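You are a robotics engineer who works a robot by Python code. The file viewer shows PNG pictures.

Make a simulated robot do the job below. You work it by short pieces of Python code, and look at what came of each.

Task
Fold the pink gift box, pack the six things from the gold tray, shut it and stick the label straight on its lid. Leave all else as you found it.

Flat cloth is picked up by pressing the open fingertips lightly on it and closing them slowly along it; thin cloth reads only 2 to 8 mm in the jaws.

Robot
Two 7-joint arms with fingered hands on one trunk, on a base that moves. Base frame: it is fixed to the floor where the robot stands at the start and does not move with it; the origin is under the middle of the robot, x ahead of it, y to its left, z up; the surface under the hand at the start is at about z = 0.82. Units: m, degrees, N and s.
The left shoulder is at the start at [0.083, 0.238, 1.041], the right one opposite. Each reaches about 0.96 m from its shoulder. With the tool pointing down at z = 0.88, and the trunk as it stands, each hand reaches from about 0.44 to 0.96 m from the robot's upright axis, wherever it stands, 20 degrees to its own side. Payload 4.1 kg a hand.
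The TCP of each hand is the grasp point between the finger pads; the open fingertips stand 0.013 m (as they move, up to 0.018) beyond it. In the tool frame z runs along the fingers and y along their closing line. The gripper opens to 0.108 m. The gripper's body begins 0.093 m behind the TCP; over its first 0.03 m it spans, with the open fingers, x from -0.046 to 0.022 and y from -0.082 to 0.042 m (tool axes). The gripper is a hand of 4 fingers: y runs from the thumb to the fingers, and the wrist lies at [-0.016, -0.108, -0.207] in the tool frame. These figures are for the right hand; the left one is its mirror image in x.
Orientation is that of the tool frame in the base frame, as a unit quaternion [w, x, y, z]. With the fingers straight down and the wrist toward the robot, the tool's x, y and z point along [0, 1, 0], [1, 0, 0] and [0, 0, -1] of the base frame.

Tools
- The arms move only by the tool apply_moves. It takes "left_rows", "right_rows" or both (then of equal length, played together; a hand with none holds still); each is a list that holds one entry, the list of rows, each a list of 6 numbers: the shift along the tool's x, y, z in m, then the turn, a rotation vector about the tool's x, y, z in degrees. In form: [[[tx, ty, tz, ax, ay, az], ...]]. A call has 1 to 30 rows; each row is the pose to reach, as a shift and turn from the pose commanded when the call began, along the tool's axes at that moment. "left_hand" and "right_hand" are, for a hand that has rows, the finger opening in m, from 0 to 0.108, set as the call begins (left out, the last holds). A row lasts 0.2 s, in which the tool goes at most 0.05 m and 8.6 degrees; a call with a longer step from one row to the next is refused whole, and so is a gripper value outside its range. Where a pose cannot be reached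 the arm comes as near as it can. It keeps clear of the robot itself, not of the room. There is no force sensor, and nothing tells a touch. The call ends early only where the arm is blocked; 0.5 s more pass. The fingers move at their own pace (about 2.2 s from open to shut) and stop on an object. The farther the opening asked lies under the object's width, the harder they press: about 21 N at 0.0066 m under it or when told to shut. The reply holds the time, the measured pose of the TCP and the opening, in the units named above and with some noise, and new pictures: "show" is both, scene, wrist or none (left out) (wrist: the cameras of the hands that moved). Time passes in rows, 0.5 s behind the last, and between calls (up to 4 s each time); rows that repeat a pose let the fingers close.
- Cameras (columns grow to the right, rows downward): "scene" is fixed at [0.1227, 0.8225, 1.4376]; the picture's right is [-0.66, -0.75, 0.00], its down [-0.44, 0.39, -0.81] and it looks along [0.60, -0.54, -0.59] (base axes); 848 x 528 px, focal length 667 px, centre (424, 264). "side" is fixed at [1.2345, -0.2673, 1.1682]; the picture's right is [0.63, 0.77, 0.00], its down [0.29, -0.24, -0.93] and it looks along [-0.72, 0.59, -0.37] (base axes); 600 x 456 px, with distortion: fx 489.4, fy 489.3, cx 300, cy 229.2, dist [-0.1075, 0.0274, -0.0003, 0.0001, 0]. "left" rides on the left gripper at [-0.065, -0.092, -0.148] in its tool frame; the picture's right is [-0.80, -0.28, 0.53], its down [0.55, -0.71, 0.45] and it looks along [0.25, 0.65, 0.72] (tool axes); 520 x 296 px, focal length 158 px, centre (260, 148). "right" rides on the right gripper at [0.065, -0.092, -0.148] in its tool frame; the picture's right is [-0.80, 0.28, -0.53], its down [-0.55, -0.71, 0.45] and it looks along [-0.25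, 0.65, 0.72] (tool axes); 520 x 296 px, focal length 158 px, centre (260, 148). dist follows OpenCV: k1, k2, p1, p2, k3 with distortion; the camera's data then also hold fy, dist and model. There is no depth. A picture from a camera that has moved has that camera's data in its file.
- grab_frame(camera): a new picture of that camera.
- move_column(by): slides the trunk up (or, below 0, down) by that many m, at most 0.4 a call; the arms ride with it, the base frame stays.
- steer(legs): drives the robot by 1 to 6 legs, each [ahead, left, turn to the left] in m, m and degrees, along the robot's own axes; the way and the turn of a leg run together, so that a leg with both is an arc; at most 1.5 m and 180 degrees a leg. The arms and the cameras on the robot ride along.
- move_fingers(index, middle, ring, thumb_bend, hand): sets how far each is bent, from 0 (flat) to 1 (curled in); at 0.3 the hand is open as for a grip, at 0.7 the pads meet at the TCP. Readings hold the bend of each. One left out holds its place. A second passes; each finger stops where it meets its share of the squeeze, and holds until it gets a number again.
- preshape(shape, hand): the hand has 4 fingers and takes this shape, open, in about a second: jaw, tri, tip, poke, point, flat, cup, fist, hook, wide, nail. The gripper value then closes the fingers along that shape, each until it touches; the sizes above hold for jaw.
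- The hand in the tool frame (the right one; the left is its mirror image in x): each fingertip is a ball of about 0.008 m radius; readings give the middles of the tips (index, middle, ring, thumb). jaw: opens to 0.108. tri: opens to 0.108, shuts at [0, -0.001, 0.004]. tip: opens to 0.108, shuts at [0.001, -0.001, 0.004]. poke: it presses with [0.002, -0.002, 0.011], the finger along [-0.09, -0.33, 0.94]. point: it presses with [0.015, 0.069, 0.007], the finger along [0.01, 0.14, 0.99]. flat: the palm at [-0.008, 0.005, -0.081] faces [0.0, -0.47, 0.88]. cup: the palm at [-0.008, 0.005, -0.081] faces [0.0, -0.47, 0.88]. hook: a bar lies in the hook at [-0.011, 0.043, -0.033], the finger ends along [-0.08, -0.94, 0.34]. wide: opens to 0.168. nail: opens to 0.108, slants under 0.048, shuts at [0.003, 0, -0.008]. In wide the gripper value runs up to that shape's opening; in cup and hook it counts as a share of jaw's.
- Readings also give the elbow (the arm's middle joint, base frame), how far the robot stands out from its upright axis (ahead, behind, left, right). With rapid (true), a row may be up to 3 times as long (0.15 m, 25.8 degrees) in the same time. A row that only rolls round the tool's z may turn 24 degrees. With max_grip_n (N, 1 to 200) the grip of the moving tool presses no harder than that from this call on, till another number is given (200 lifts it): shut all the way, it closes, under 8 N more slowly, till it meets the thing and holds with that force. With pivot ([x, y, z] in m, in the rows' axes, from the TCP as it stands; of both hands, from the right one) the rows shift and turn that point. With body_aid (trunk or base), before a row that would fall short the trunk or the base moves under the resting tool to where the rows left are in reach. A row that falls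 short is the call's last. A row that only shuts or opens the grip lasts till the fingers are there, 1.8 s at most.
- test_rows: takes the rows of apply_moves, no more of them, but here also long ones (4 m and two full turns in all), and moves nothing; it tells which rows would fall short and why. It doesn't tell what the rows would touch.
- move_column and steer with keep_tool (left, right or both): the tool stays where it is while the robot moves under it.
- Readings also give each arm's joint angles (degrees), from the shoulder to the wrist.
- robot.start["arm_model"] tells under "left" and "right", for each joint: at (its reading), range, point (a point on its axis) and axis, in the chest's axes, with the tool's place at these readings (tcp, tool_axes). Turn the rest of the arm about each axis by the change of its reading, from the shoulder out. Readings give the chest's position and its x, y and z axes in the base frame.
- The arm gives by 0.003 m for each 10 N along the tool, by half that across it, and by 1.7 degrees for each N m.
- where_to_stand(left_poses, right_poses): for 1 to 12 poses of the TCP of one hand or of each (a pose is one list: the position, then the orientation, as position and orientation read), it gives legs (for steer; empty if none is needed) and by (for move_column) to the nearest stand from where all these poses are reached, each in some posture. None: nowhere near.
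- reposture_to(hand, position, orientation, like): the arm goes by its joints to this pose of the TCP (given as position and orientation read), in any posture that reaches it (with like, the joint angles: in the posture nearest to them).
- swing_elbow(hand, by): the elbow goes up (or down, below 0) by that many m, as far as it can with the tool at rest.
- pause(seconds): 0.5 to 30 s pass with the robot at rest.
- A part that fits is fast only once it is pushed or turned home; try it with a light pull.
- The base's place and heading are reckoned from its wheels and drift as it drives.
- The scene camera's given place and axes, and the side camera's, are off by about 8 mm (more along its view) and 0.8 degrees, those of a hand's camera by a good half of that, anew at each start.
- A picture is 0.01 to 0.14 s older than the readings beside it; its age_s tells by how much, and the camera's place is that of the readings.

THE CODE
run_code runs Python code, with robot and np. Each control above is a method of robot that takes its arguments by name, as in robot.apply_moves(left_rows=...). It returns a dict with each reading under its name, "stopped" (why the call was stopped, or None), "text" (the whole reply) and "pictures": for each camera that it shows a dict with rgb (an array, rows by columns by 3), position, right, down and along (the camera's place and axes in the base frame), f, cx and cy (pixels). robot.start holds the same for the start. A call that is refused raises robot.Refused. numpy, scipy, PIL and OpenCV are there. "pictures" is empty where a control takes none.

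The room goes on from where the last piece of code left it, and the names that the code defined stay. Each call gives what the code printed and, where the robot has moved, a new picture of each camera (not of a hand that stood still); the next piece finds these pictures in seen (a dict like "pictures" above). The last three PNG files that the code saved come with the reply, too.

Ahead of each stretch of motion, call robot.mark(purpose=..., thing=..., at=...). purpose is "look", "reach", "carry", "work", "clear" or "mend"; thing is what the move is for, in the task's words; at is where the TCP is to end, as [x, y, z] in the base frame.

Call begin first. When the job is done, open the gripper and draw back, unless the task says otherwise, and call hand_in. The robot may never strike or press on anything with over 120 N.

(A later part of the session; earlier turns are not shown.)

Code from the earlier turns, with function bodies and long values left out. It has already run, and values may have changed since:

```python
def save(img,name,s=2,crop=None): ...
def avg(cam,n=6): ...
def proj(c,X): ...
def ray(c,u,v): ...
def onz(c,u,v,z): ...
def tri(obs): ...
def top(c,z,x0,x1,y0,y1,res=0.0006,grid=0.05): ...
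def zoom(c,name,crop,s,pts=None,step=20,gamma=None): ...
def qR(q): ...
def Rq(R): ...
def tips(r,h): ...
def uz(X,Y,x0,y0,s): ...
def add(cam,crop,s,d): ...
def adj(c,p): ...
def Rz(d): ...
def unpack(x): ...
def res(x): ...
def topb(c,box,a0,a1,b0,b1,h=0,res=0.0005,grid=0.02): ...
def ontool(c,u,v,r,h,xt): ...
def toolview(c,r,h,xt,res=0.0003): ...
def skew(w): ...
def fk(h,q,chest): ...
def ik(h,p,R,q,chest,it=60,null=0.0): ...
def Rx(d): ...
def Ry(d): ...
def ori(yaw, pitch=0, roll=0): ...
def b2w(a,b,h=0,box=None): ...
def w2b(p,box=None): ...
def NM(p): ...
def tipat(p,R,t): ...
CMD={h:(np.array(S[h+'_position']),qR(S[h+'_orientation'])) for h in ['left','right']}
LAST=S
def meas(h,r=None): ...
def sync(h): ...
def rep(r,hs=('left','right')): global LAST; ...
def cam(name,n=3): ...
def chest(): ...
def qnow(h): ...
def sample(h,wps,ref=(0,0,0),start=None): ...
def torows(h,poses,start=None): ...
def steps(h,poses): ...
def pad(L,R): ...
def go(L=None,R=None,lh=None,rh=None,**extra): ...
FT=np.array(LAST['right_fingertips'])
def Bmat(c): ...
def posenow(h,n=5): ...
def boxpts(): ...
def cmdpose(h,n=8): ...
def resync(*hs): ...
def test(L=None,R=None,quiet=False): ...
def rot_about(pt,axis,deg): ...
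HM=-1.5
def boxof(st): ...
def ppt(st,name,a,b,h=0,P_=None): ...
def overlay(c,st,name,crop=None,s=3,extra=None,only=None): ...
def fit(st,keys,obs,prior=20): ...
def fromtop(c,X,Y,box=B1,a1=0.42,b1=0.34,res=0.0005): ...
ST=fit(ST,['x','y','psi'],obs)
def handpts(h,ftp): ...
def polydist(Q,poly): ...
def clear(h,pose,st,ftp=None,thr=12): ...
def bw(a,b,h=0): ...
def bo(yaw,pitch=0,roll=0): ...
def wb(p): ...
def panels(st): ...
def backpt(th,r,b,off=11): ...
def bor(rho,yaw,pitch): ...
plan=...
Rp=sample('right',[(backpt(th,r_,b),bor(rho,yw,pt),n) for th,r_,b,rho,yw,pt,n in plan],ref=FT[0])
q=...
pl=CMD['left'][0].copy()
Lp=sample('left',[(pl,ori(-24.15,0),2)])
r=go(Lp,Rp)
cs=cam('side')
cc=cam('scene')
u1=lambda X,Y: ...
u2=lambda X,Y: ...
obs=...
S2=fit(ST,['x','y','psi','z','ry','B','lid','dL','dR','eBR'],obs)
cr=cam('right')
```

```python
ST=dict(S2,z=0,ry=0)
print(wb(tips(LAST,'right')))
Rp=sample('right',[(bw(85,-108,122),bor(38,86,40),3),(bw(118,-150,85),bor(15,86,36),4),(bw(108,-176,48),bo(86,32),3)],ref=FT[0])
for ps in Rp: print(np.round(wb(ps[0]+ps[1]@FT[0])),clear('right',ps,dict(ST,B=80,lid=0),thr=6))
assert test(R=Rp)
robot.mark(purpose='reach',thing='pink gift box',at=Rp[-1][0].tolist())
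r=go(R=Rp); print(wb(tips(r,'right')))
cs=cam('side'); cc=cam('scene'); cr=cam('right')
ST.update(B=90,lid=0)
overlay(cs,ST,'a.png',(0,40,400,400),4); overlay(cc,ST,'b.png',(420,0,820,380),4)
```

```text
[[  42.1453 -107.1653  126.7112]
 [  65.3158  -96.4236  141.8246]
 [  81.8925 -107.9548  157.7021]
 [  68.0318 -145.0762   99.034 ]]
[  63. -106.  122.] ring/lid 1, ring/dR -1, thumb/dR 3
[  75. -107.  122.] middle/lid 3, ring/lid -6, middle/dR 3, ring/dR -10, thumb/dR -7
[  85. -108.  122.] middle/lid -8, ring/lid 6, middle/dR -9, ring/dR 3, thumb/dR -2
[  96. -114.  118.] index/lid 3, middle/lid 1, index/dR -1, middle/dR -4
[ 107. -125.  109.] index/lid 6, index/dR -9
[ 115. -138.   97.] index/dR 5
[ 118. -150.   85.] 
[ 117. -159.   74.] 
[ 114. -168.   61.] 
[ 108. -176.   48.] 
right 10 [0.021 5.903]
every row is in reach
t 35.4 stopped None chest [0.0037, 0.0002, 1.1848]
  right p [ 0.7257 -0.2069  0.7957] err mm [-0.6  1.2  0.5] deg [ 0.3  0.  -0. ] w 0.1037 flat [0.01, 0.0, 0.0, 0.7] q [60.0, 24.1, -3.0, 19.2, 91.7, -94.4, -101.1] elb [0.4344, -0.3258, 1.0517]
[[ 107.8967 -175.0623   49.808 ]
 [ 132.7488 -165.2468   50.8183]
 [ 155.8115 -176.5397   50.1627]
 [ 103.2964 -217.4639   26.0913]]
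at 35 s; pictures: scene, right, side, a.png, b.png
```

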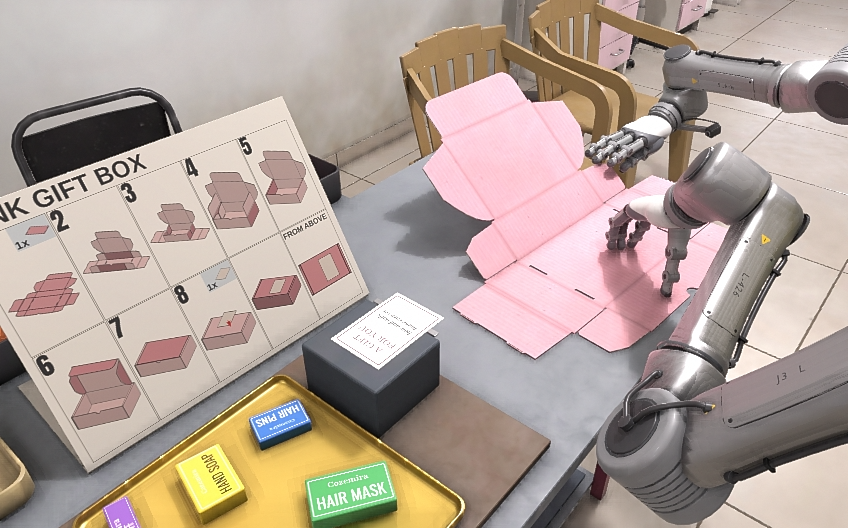

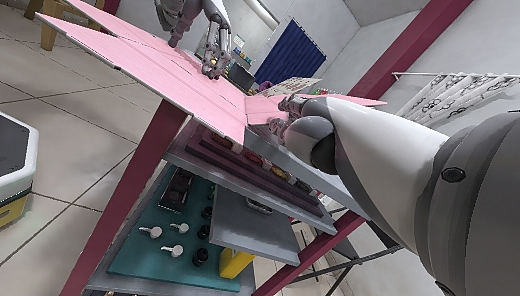

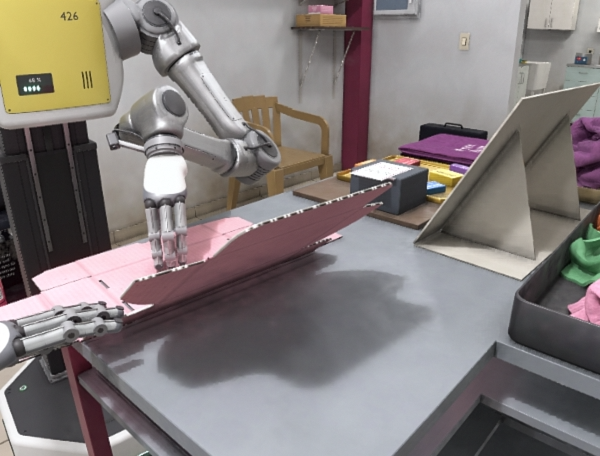

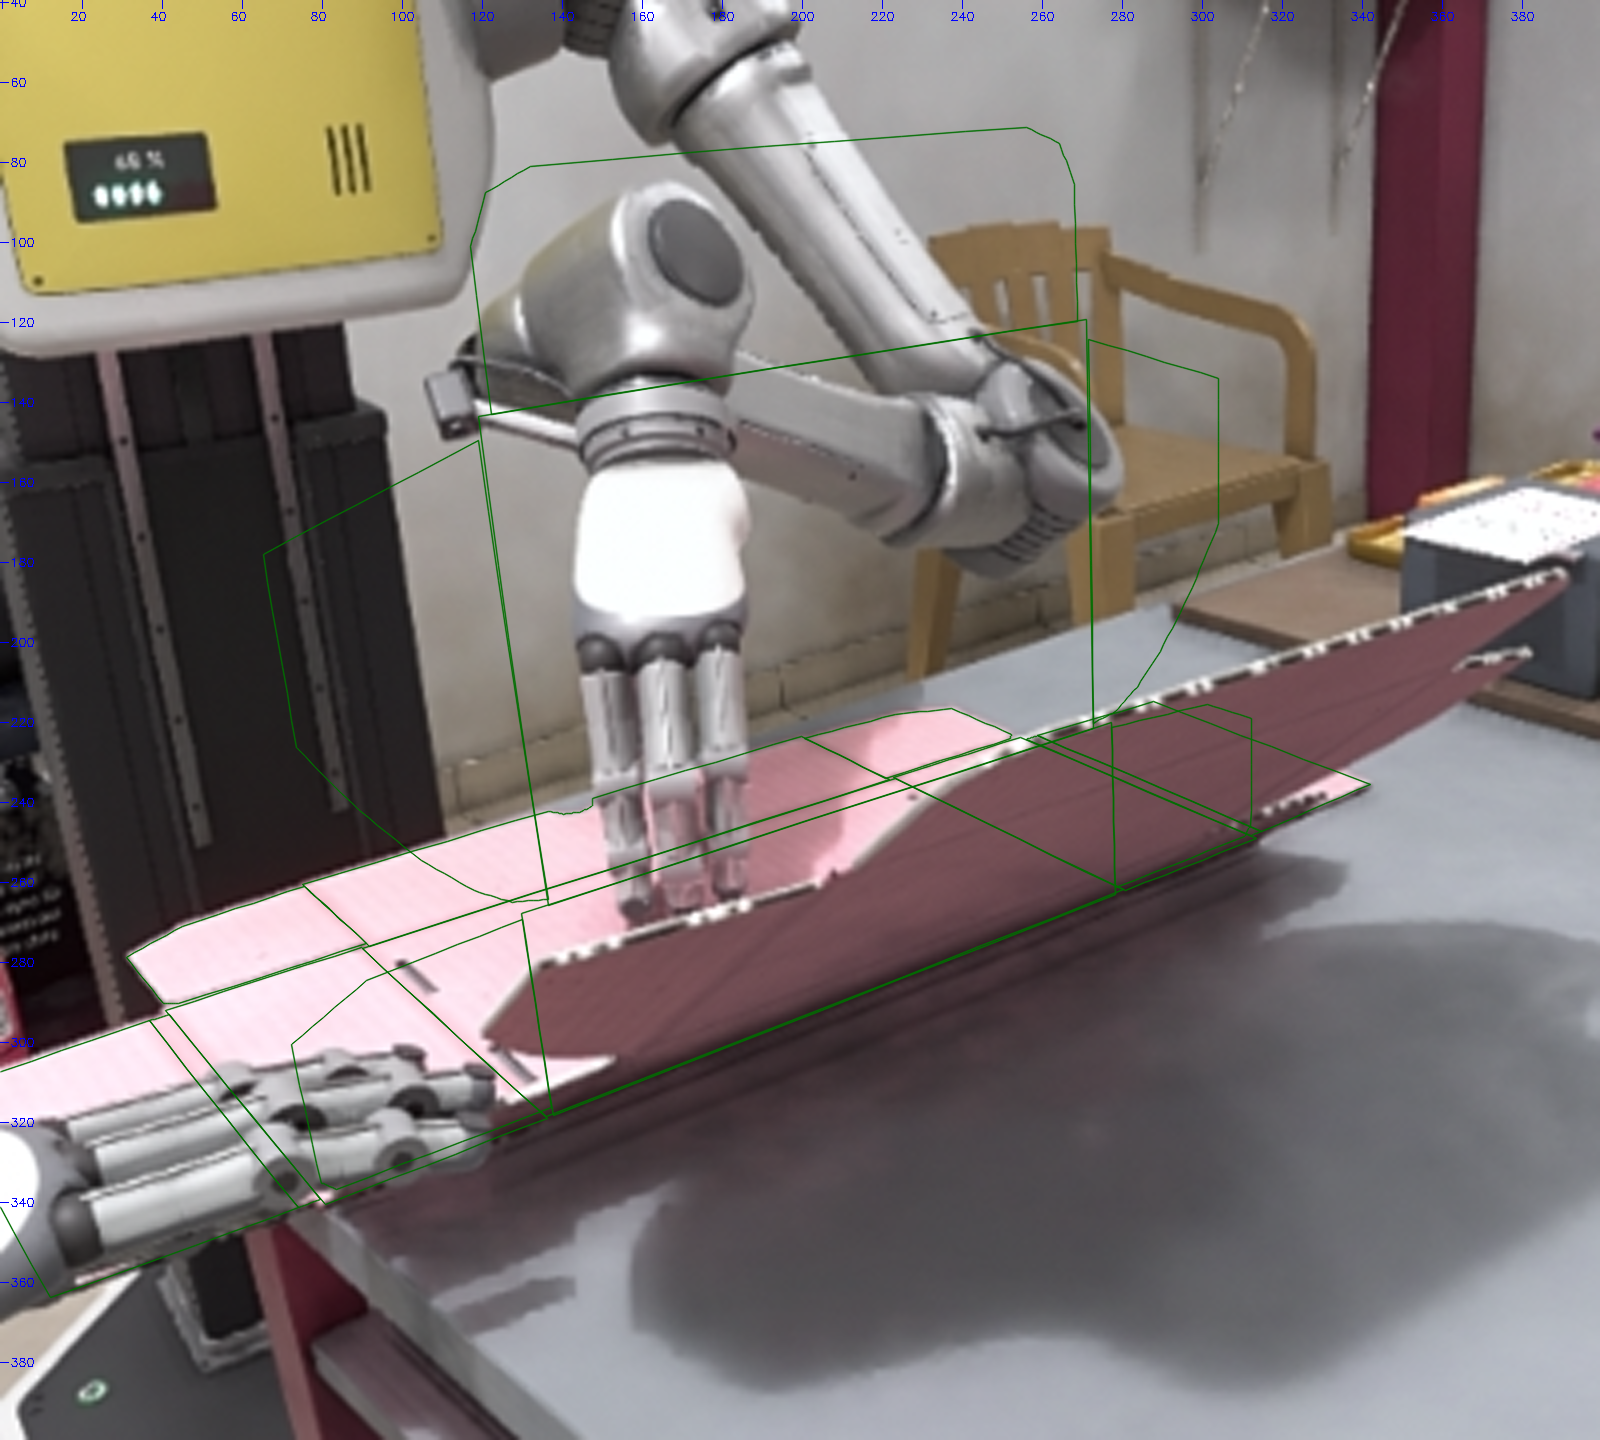

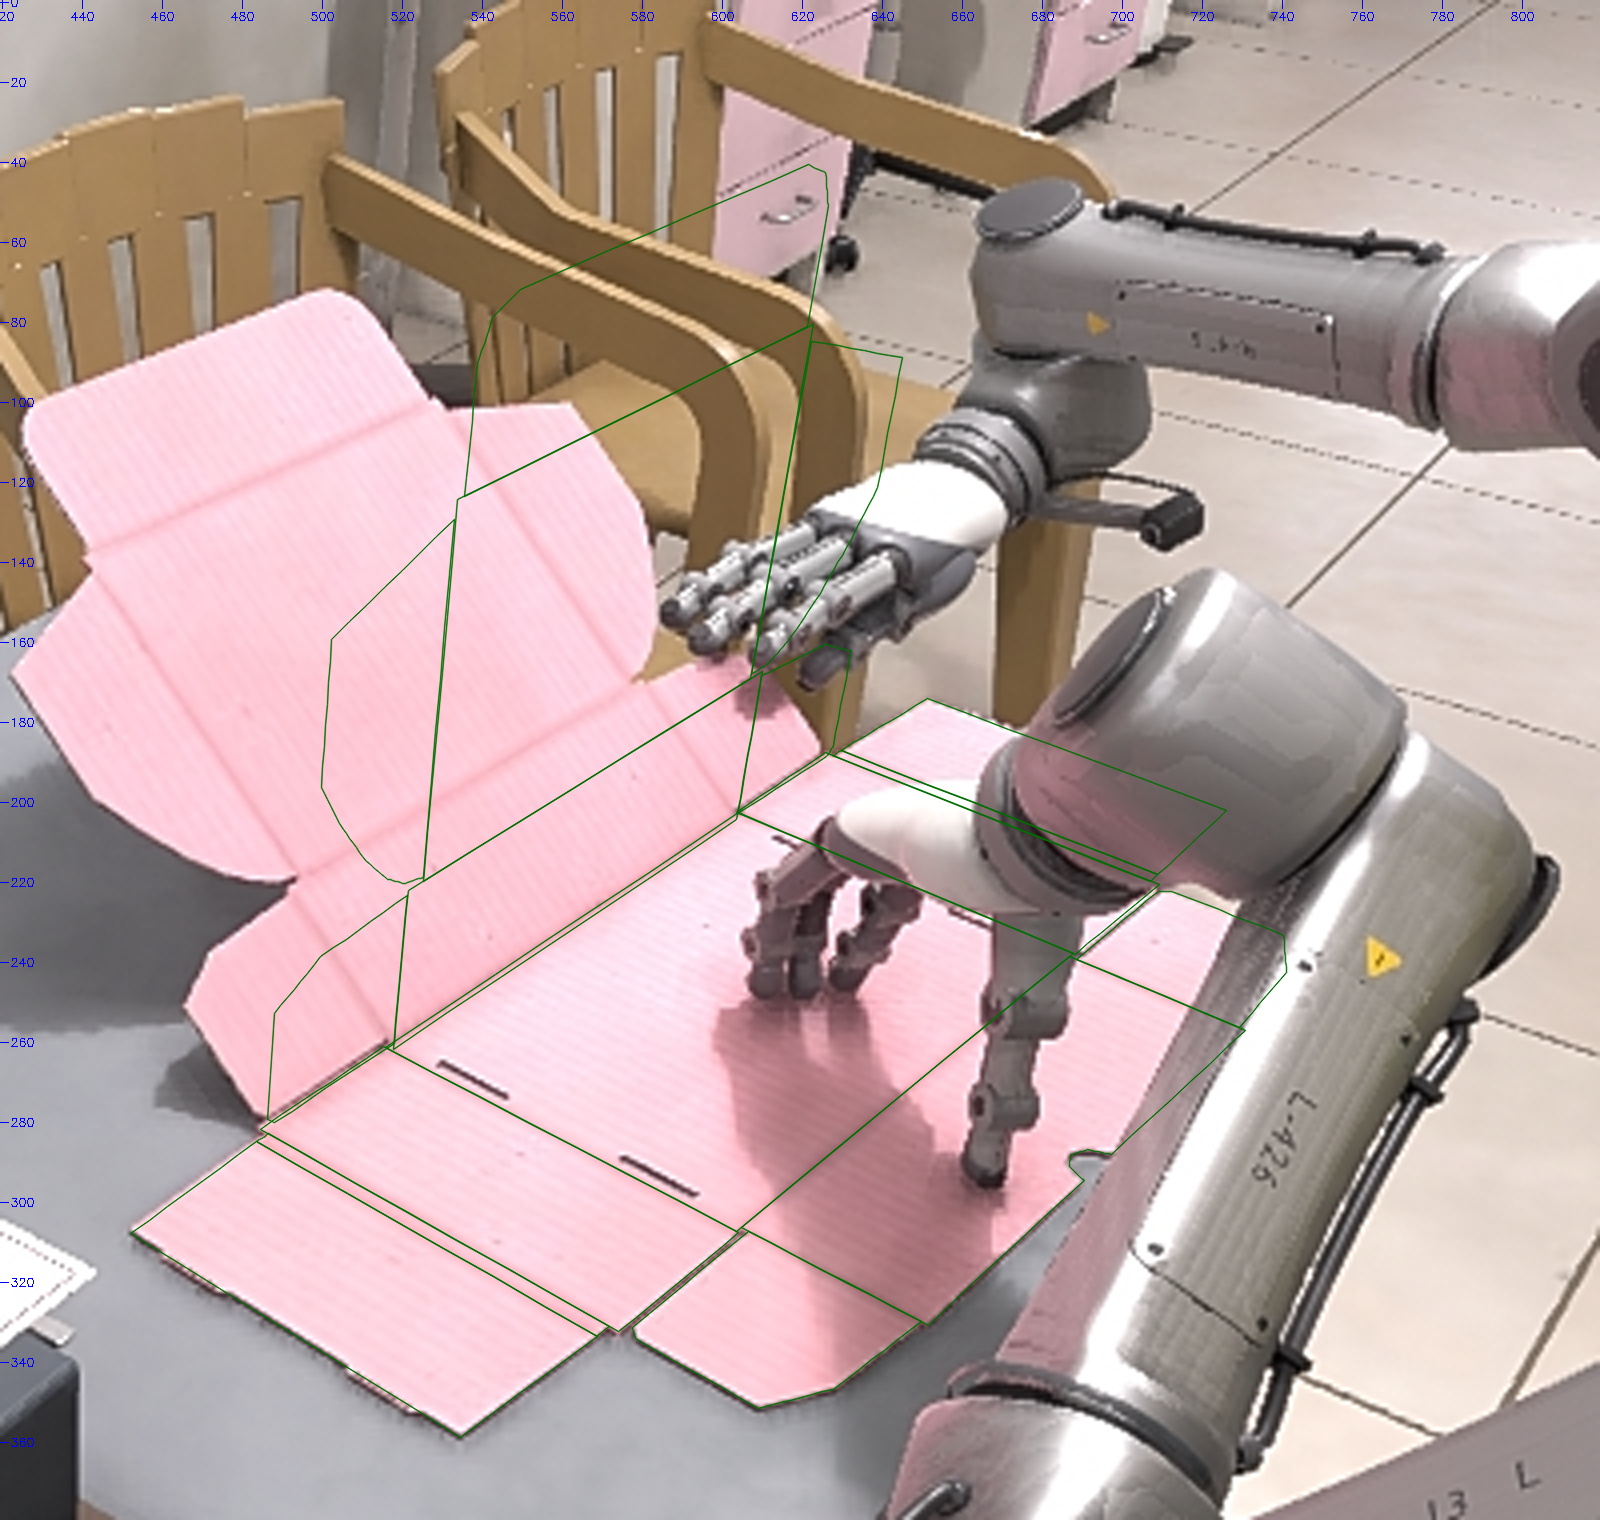

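```python
cs=cam('side'); cc=cam('scene'); cr=cam('right')
obs=[(cs,'lid',307,-112,u1(832,876)),(cs,'dL',276.7,175.6,u1(1530,652)),(cs,'dR',276.7,-175.6,u1(540,965)),(cs,'dR',220,-176,u1(484,1033)),(cs,'iL',73,274,u1(1371,785)),
(cc,'base',57.7,116.7,u2(440,1063)),(cc,'base',-58.4,116.7,u2(697,1195)),(cc,'base',57.7,-116.7,u2(772,836)),(cc,'iL',73,274,u2(131,1231)),(cc,'iL',-73.5,274,u2(461,1434)),(cc,'lid',307,112,u2(85,560)),(cc,'lid',307,-112,u2(438,398)),(cc,'dL',276.7,175.6,u2(12,677)),(cc,'dL',220,176,u2(93,797)),(cc,'eBL',134,195,u2(186,1005)),(cc,'eBL',146.5,170,u2(212,950)),(cc,'dR',276.7,-175.6,u2(571,404)),(cc,'B',153,112,u2(298,878)),(cc,'B',153,-112,u2(633,683)),(cc,'tuck',367,102,u2(23,425)),(cc,'tuck',367,-102,u2(352,297))]
S2=fit(dict(ST,B=32),['x','y','psi','B','lid','dL','dR','tuck'],obs)
print(clear('right',meas('right'),S2,thr=20))
overlay(cc,S2,'b.png',(420,50,820,380),4); overlay(cr,S2,'a.png',(100,0,420,200),5)
```

```text
{'x': 0.5949, 'y': 0.034, 'psi': 3.3627, 'B': 39.7408, 'lid': -0.5787, 'dL': -0.0528, 'dR': 6.9623, 'tuck': 2.4674} res [ 0.7 -0.5 -0.6  0.3 -0.7  0.5 -1.4 -0.2 -0.3 -0.1 -0.  -0.1 -0.2  0.4  0.5 -0.1 -0.2  0.2 -0.2  0.7 -0.3 -0.4 -0.7  0.2 -0.1 -0.3 -0.   0.3 -0.3
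  0.3 -0.2  0.5 -0.5  0.1  0.7  0.3 -0.1  0.2 -0.4 -0.1 -0.9 -1.2]
middle/dR 19, index/eBR 10, middle/eBR -1, ring/eBR 19, thumb/eBR 13
at 35 s; pictures: b.png, a.png
```

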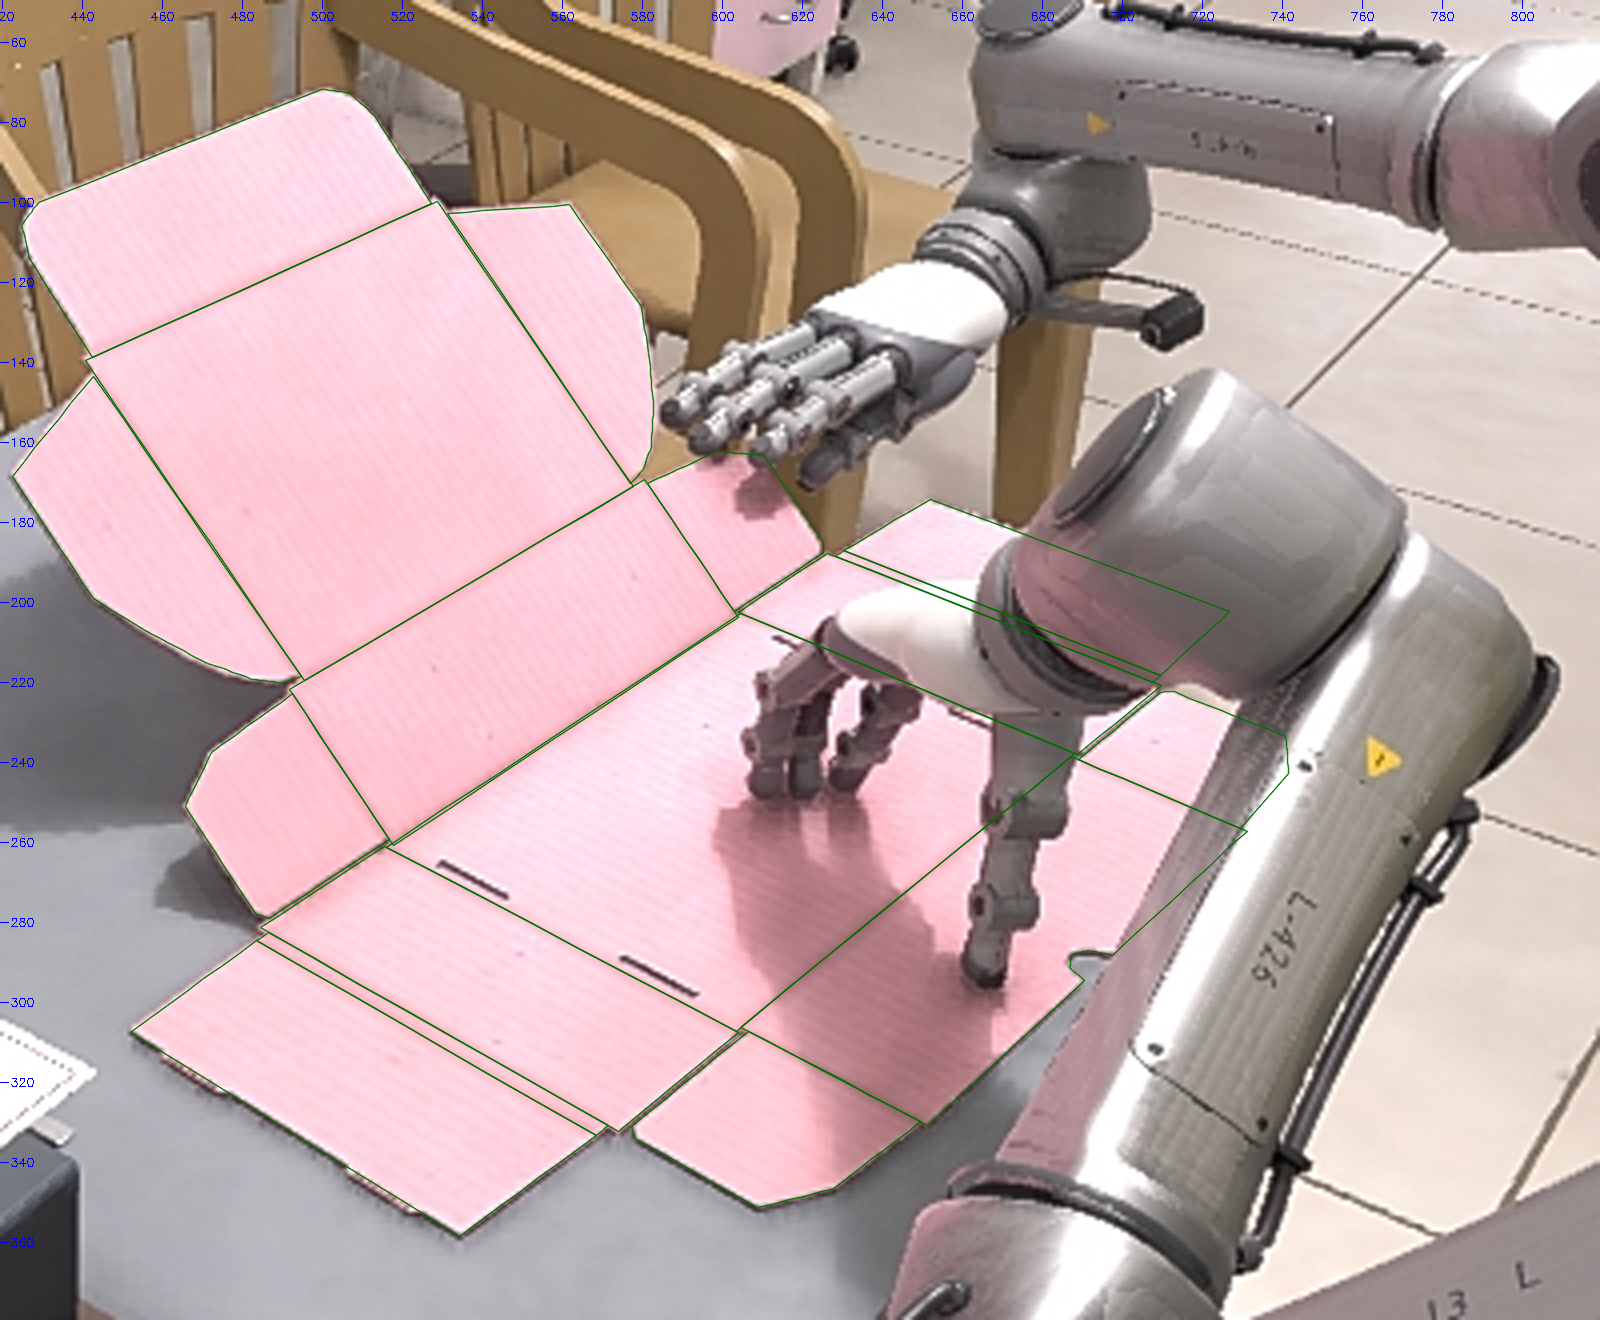

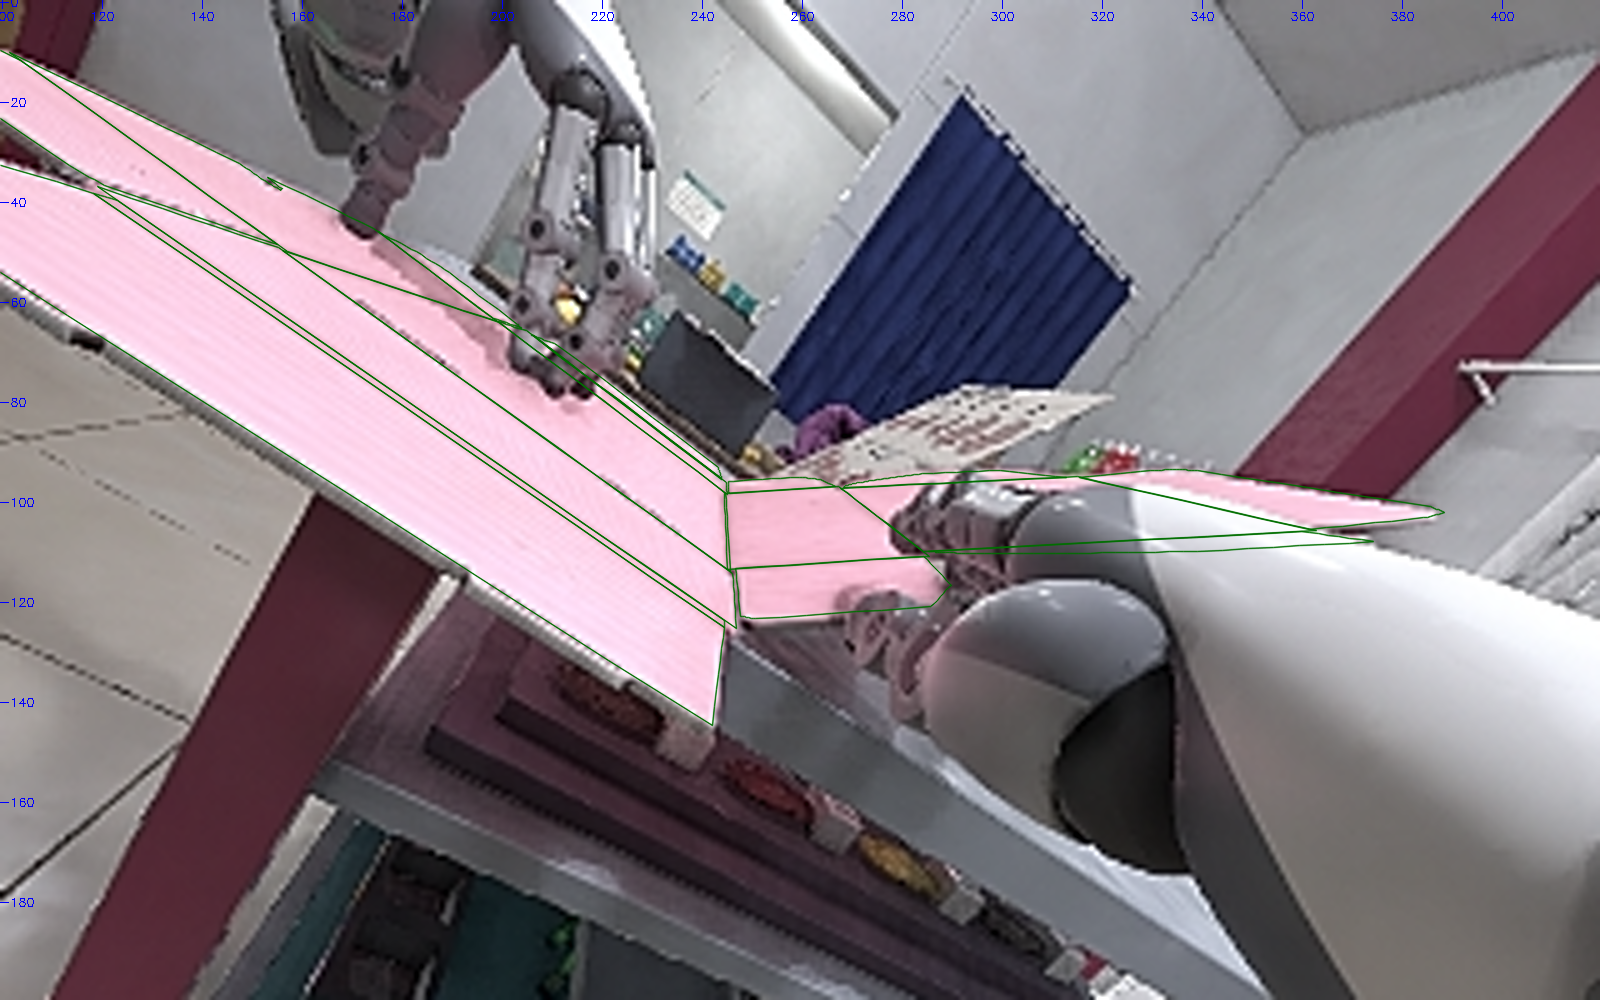

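```python
ST=S2
Rp=sample('right',[(bw(112,-205,58),bo(78,30),2),(bw(150,-218,52),bo(66,30),3),(bw(190,-200,42),bo(58,32),3)],ref=FT[0])
for ps in Rp: print(np.round(wb(ps[0]+ps[1]@FT[0])),clear('right',ps,ST,thr=8),'|',clear('right',ps,dict(ST,B=65),thr=8))
assert test(R=Rp)
robot.mark(purpose='mend',thing='pink gift box',at=Rp[-1][0].tolist())
r=go(R=Rp); print(wb(tips(r,'right')))
cs=cam('side'); cc=cam('scene'); cr=cam('right')
overlay(cc,ST,'b.png',(420,0,820,380),3)
```

```text
[ 109. -193.   55.]  | index/eBR 0
[ 112. -205.   58.]  | 
[ 121. -211.   57.]  | 
[ 135. -216.   55.]  | 
[ 150. -218.   52.]  | 
[ 163. -216.   49.]  | 
[ 176. -210.   46.]  | 
[ 190. -200.   42.]  | 
right 8 [0.022 4.219]
right hand would fall short: row 2 (row 2: joint 4 at its end (1 is at the shoulder); short by 0.014 m and 5.0 degrees; another posture of the arm reaches the last pose; with body_aid the robot looks for a place from which the rows are in reach)
Traceback (most recent call last):
  File "code32", line 5, in <module>
    assert test(R=Rp)
           ~~~~^^^^^^
AssertionError
at 35 s; pictures: scene, side
```

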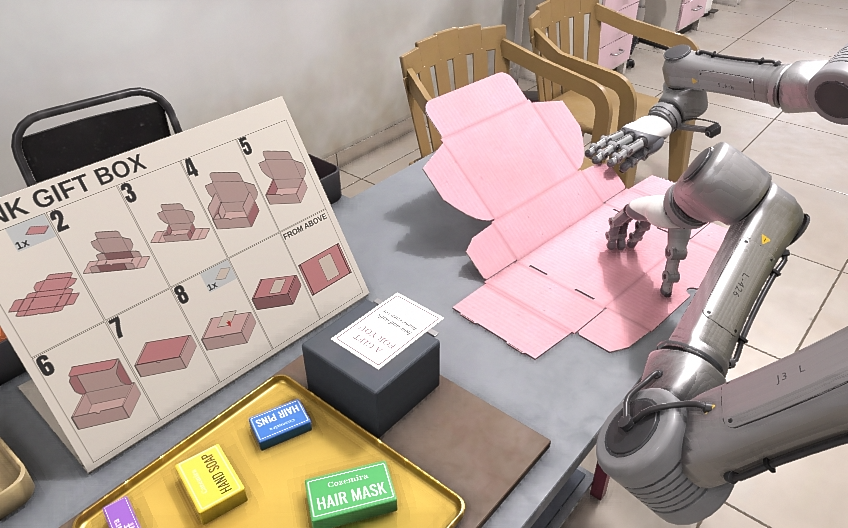

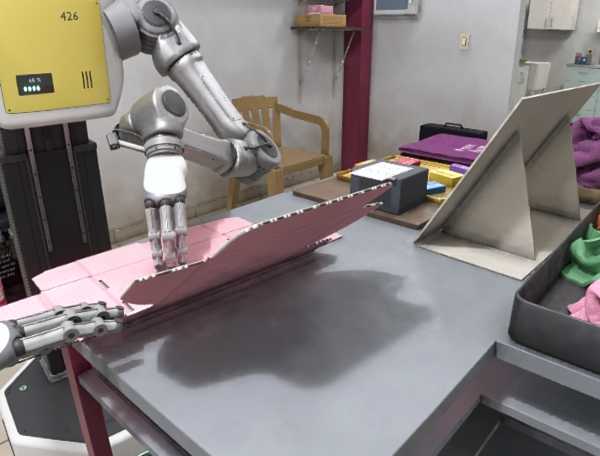

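```python
Rp=sample('right',[(bw(108,-203,62),bo(68,26),3),(bw(150,-216,54),bo(56,26),3),(bw(188,-198,44),bo(52,30),3)],ref=FT[0])
for ps in Rp: print(np.round(wb(ps[0]+ps[1]@FT[0])),clear('right',ps,ST,thr=8),'|',clear('right',ps,dict(ST,B=65),thr=8))
assert test(R=Rp)
robot.mark(purpose='mend',thing='pink gift box',at=Rp[-1][0].tolist())
r=go(R=Rp); print(wb(tips(r,'right')))
cs=cam('side'); cc=cam('scene'); cr=cam('right')
overlay(cc,ST,'b.png',(420,0,820,380),4)
```

```text
[ 108. -187.   55.] middle/eBR 8 | index/eBR -3
[ 108. -196.   60.]  | index/eBR 4
[ 108. -203.   62.]  | 
[ 116. -208.   61.]  | 
[ 133. -213.   57.]  | 
[ 150. -216.   54.]  | 
[ 163. -214.   51.]  | 
[ 176. -208.   48.]  | 
[ 188. -198.   44.]  | 
right 9 [0.02  6.385]
right hand would fall short: row 1, 2, 3, 4, 5, 6, 7, 8, 9 (row 1: joint 4 at its end (1 is at the shoulder); short by 0.011 m and 3.0 degrees; another posture of the arm reaches the last pose; with body_aid the robot looks for a place from which the rows are in reach)
Traceback (most recent call last):
  File "code33", line 4, in <module>
    assert test(R=Rp)
           ~~~~^^^^^^
AssertionError
at 35 s; pictures: scene, side
```

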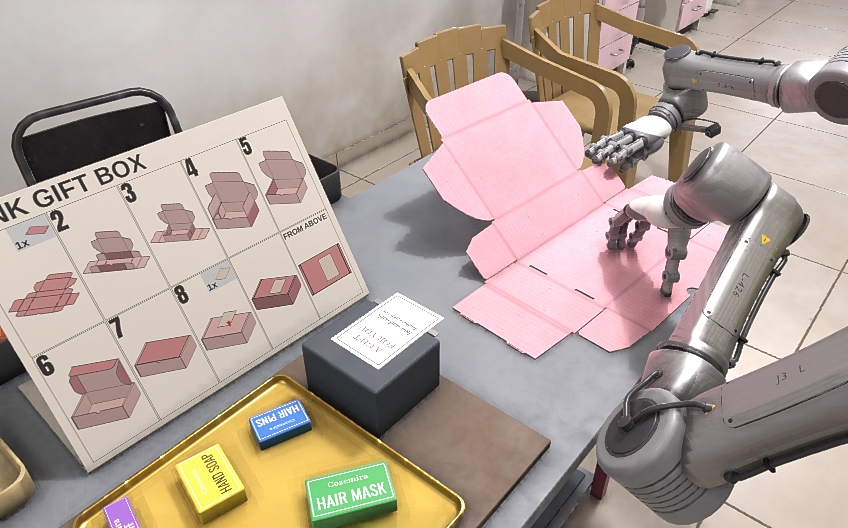

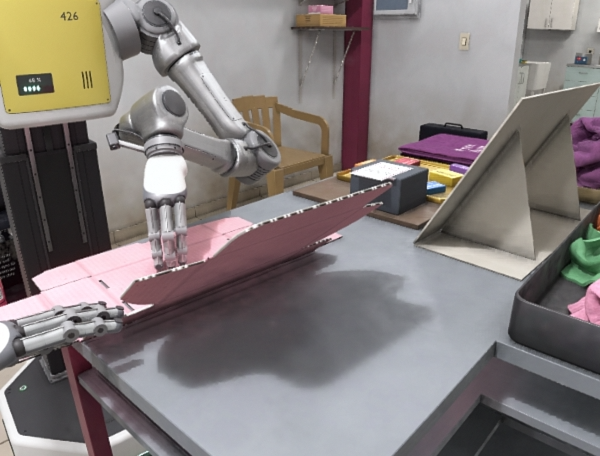

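```python
q=qnow('right').copy()
for q4 in [2,10,15,19,22,25,30,35,45]:
    q[3]=q4; f=fk('right',q,chest()); print(q4,round(np.linalg.norm(f[2][5]-f[2][1]),4))
for nm,p,R in [('a',bw(108,-203,62),bo(68,26)),('b',bw(108,-185,70),bo(78,24)),('c',bw(100,-176,60),bo(80,28))]:
    pp=tipat(p,R,FT[0]); qq,e,mg=ik('right',pp,R,[50,28,-8,45,95,-80,-85],chest()); print(nm,np.round(qq),e)
    for t in np.linspace(0,1,6):
        f=fk('right',qnow('right')*(1-t)+qq*t,chest()); off=meas('right')[0]-fk('right',qnow('right'),chest())[0]
        print('    ',np.round(wb(f[0]+off+f[1]@FT[0])),clear('right',(f[0]+off,f[1]),ST,thr=6))
    test(R=sample('right',[(p,R,3)],ref=FT[0]))
```

```text
2 0.7182
10 0.7248
15 0.7272
19 0.7281
22 0.7282
25 0.7278
30 0.726
35 0.7228
45 0.7124
a [ 34.  33.  -8.  75.  92. -74. -63.] 1.2112281055471458e-05
     [ 108. -174.   49.] middle/eBR -1
     [ 124. -192.   41.] index/eBR -4
     [ 132. -204.   38.] 
     [ 133. -211.   40.] 
     [ 125. -210.   46.] 
     [ 109. -202.   57.] 
right 3 [0.02  7.803]
right hand would fall short: row 1, 2, 3 (row 1: joint 4 at its end (1 is at the shoulder); short by 0.008 m and 3.0 degrees; another posture of the arm reaches the last pose; with body_aid the robot looks for a place from which the rows are in reach)
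b [ 42.  32. -11.  64.  94. -83. -71.] 2.510540514293174e-05
     [ 108. -174.   49.] middle/eBR -1
     [ 119. -186.   49.] index/eBR 4
     [ 125. -193.   51.] 
     [ 125. -195.   54.] 
     [ 120. -192.   59.] 
     [ 109. -184.   65.] 
right 3 [0.017 4.665]
right hand would fall short: row 1, 2, 3 (row 1: joint 4 at its end (1 is at the shoulder); short by 0.003 m and 1.0 degrees; another posture of the arm reaches the last pose; with body_aid the robot looks for a place from which the rows are in reach)
c [ 42.  30.  -9.  60.  97. -84. -76.] 1.6775790888498553e-06
     [ 108. -174.   49.] middle/eBR -1
     [ 116. -182.   47.] index/eBR 4, middle/eBR 3
     [ 119. -186.   47.] index/eBR 2
     [ 118. -186.   48.] index/eBR 4
     [ 112. -183.   51.] middle/eBR 4
     [ 101. -175.   55.] middle/eBR 5
right 3 [0.01  3.005]
right hand would fall short: row 2 (row 2: joint 4 at its end (1 is at the shoulder); short by 0.011 m and 3.0 degrees; another posture of the arm reaches the last pose; with body_aid the robot looks for a place from which the rows are in reach)
at 35 s; pictures: scene, side
```

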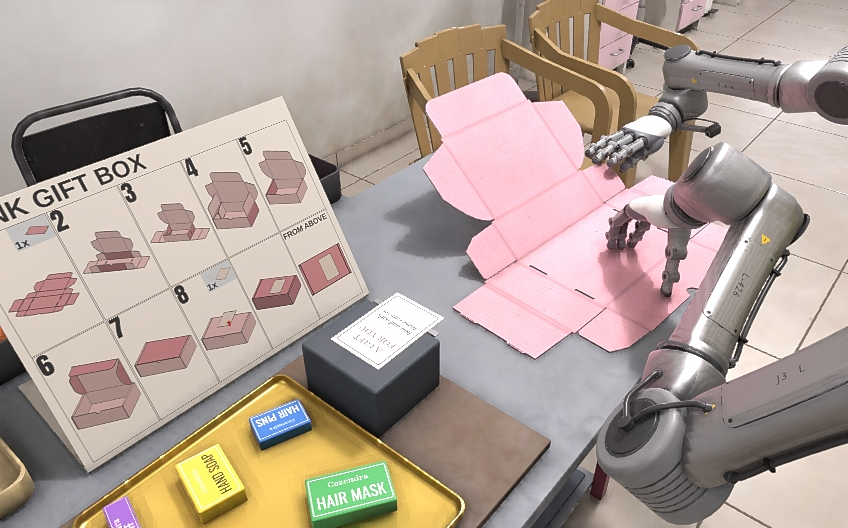

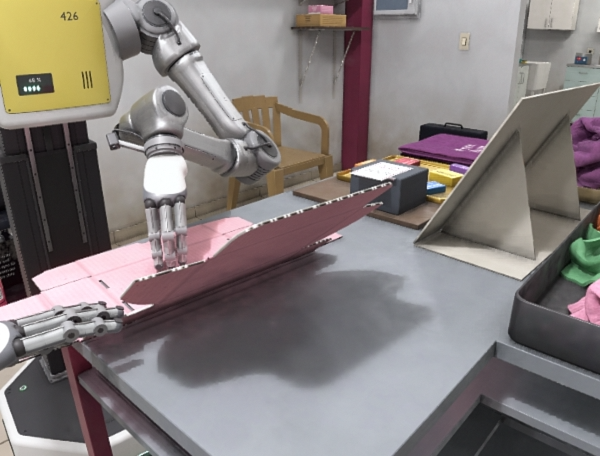

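```python
R_=bo(70,25); pp=tipat(bw(118,-212,70),R_,FT[0]); qq,e,mg=ik('right',pp,R_,[45,30,-8,60,95,-80,-75],chest()); print(qq,e)
for t in np.linspace(0,1,6):
    f=fk('right',qnow('right')*(1-t)+qq*t,chest()); print('    ',np.round(wb(f[0]+off+f[1]@FT[0])),clear('right',(f[0]+off,f[1]),ST,thr=6))
robot.mark(purpose='mend',thing='pink gift box',at=pp.tolist())
r=robot.reposture_to(hand='right',position=pp.tolist(),orientation=Rq(R_),like=qq.tolist()); CMD['right']=(pp,R_); rep(r); resync()
cs=cam('side'); cc=cam('scene'); cr=cam('right')
overlay(cc,ST,'b.png',(420,0,820,380),4)
```

```text
[ 37.5643  33.7371  -8.1765  69.8052  92.8123 -77.6134 -65.5272] 1.432310818410614e-06
     [ 108. -174.   49.] middle/eBR -1
     [ 123. -192.   45.] index/eBR 1
     [ 132. -205.   45.] 
     [ 135. -214.   49.] 
     [ 130. -216.   56.] 
     [ 119. -211.   65.] 
t 37.3 stopped None chest [0.0027, -0.0007, 1.1863]
  left p [0.5196 0.0321 0.8348] err mm [ 1.5 -1.9  5.8] deg [-0.4 -1.1  0.2] w 0.1055 jaw [0.3, 0.3, 0.3, 0.31] q [29.8, 26.5, -53.2, 127.0, 13.7, -90.3, 48.1] elb [0.2863, 0.3678, 0.8945]
  right p [ 0.7139 -0.2528  0.8275] err mm [-0.2  0.3  0.8] deg [-0.1  0.3 -0. ] w 0.1037 flat [0.01, 0.0, 0.0, 0.7] q [37.0, 33.7, -7.4, 71.4, 92.2, -78.0, -64.5] elb [0.3296, -0.4185, 0.9597]
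resync left [ 0.1 -0.1  0.1] [ 0.01 -0.01 -0.01]
resync right [-0.2 -0.2  0.3] [ 0.01 -0.01  0.01]
at 37 s; pictures: scene, right, left, side, b.png
```

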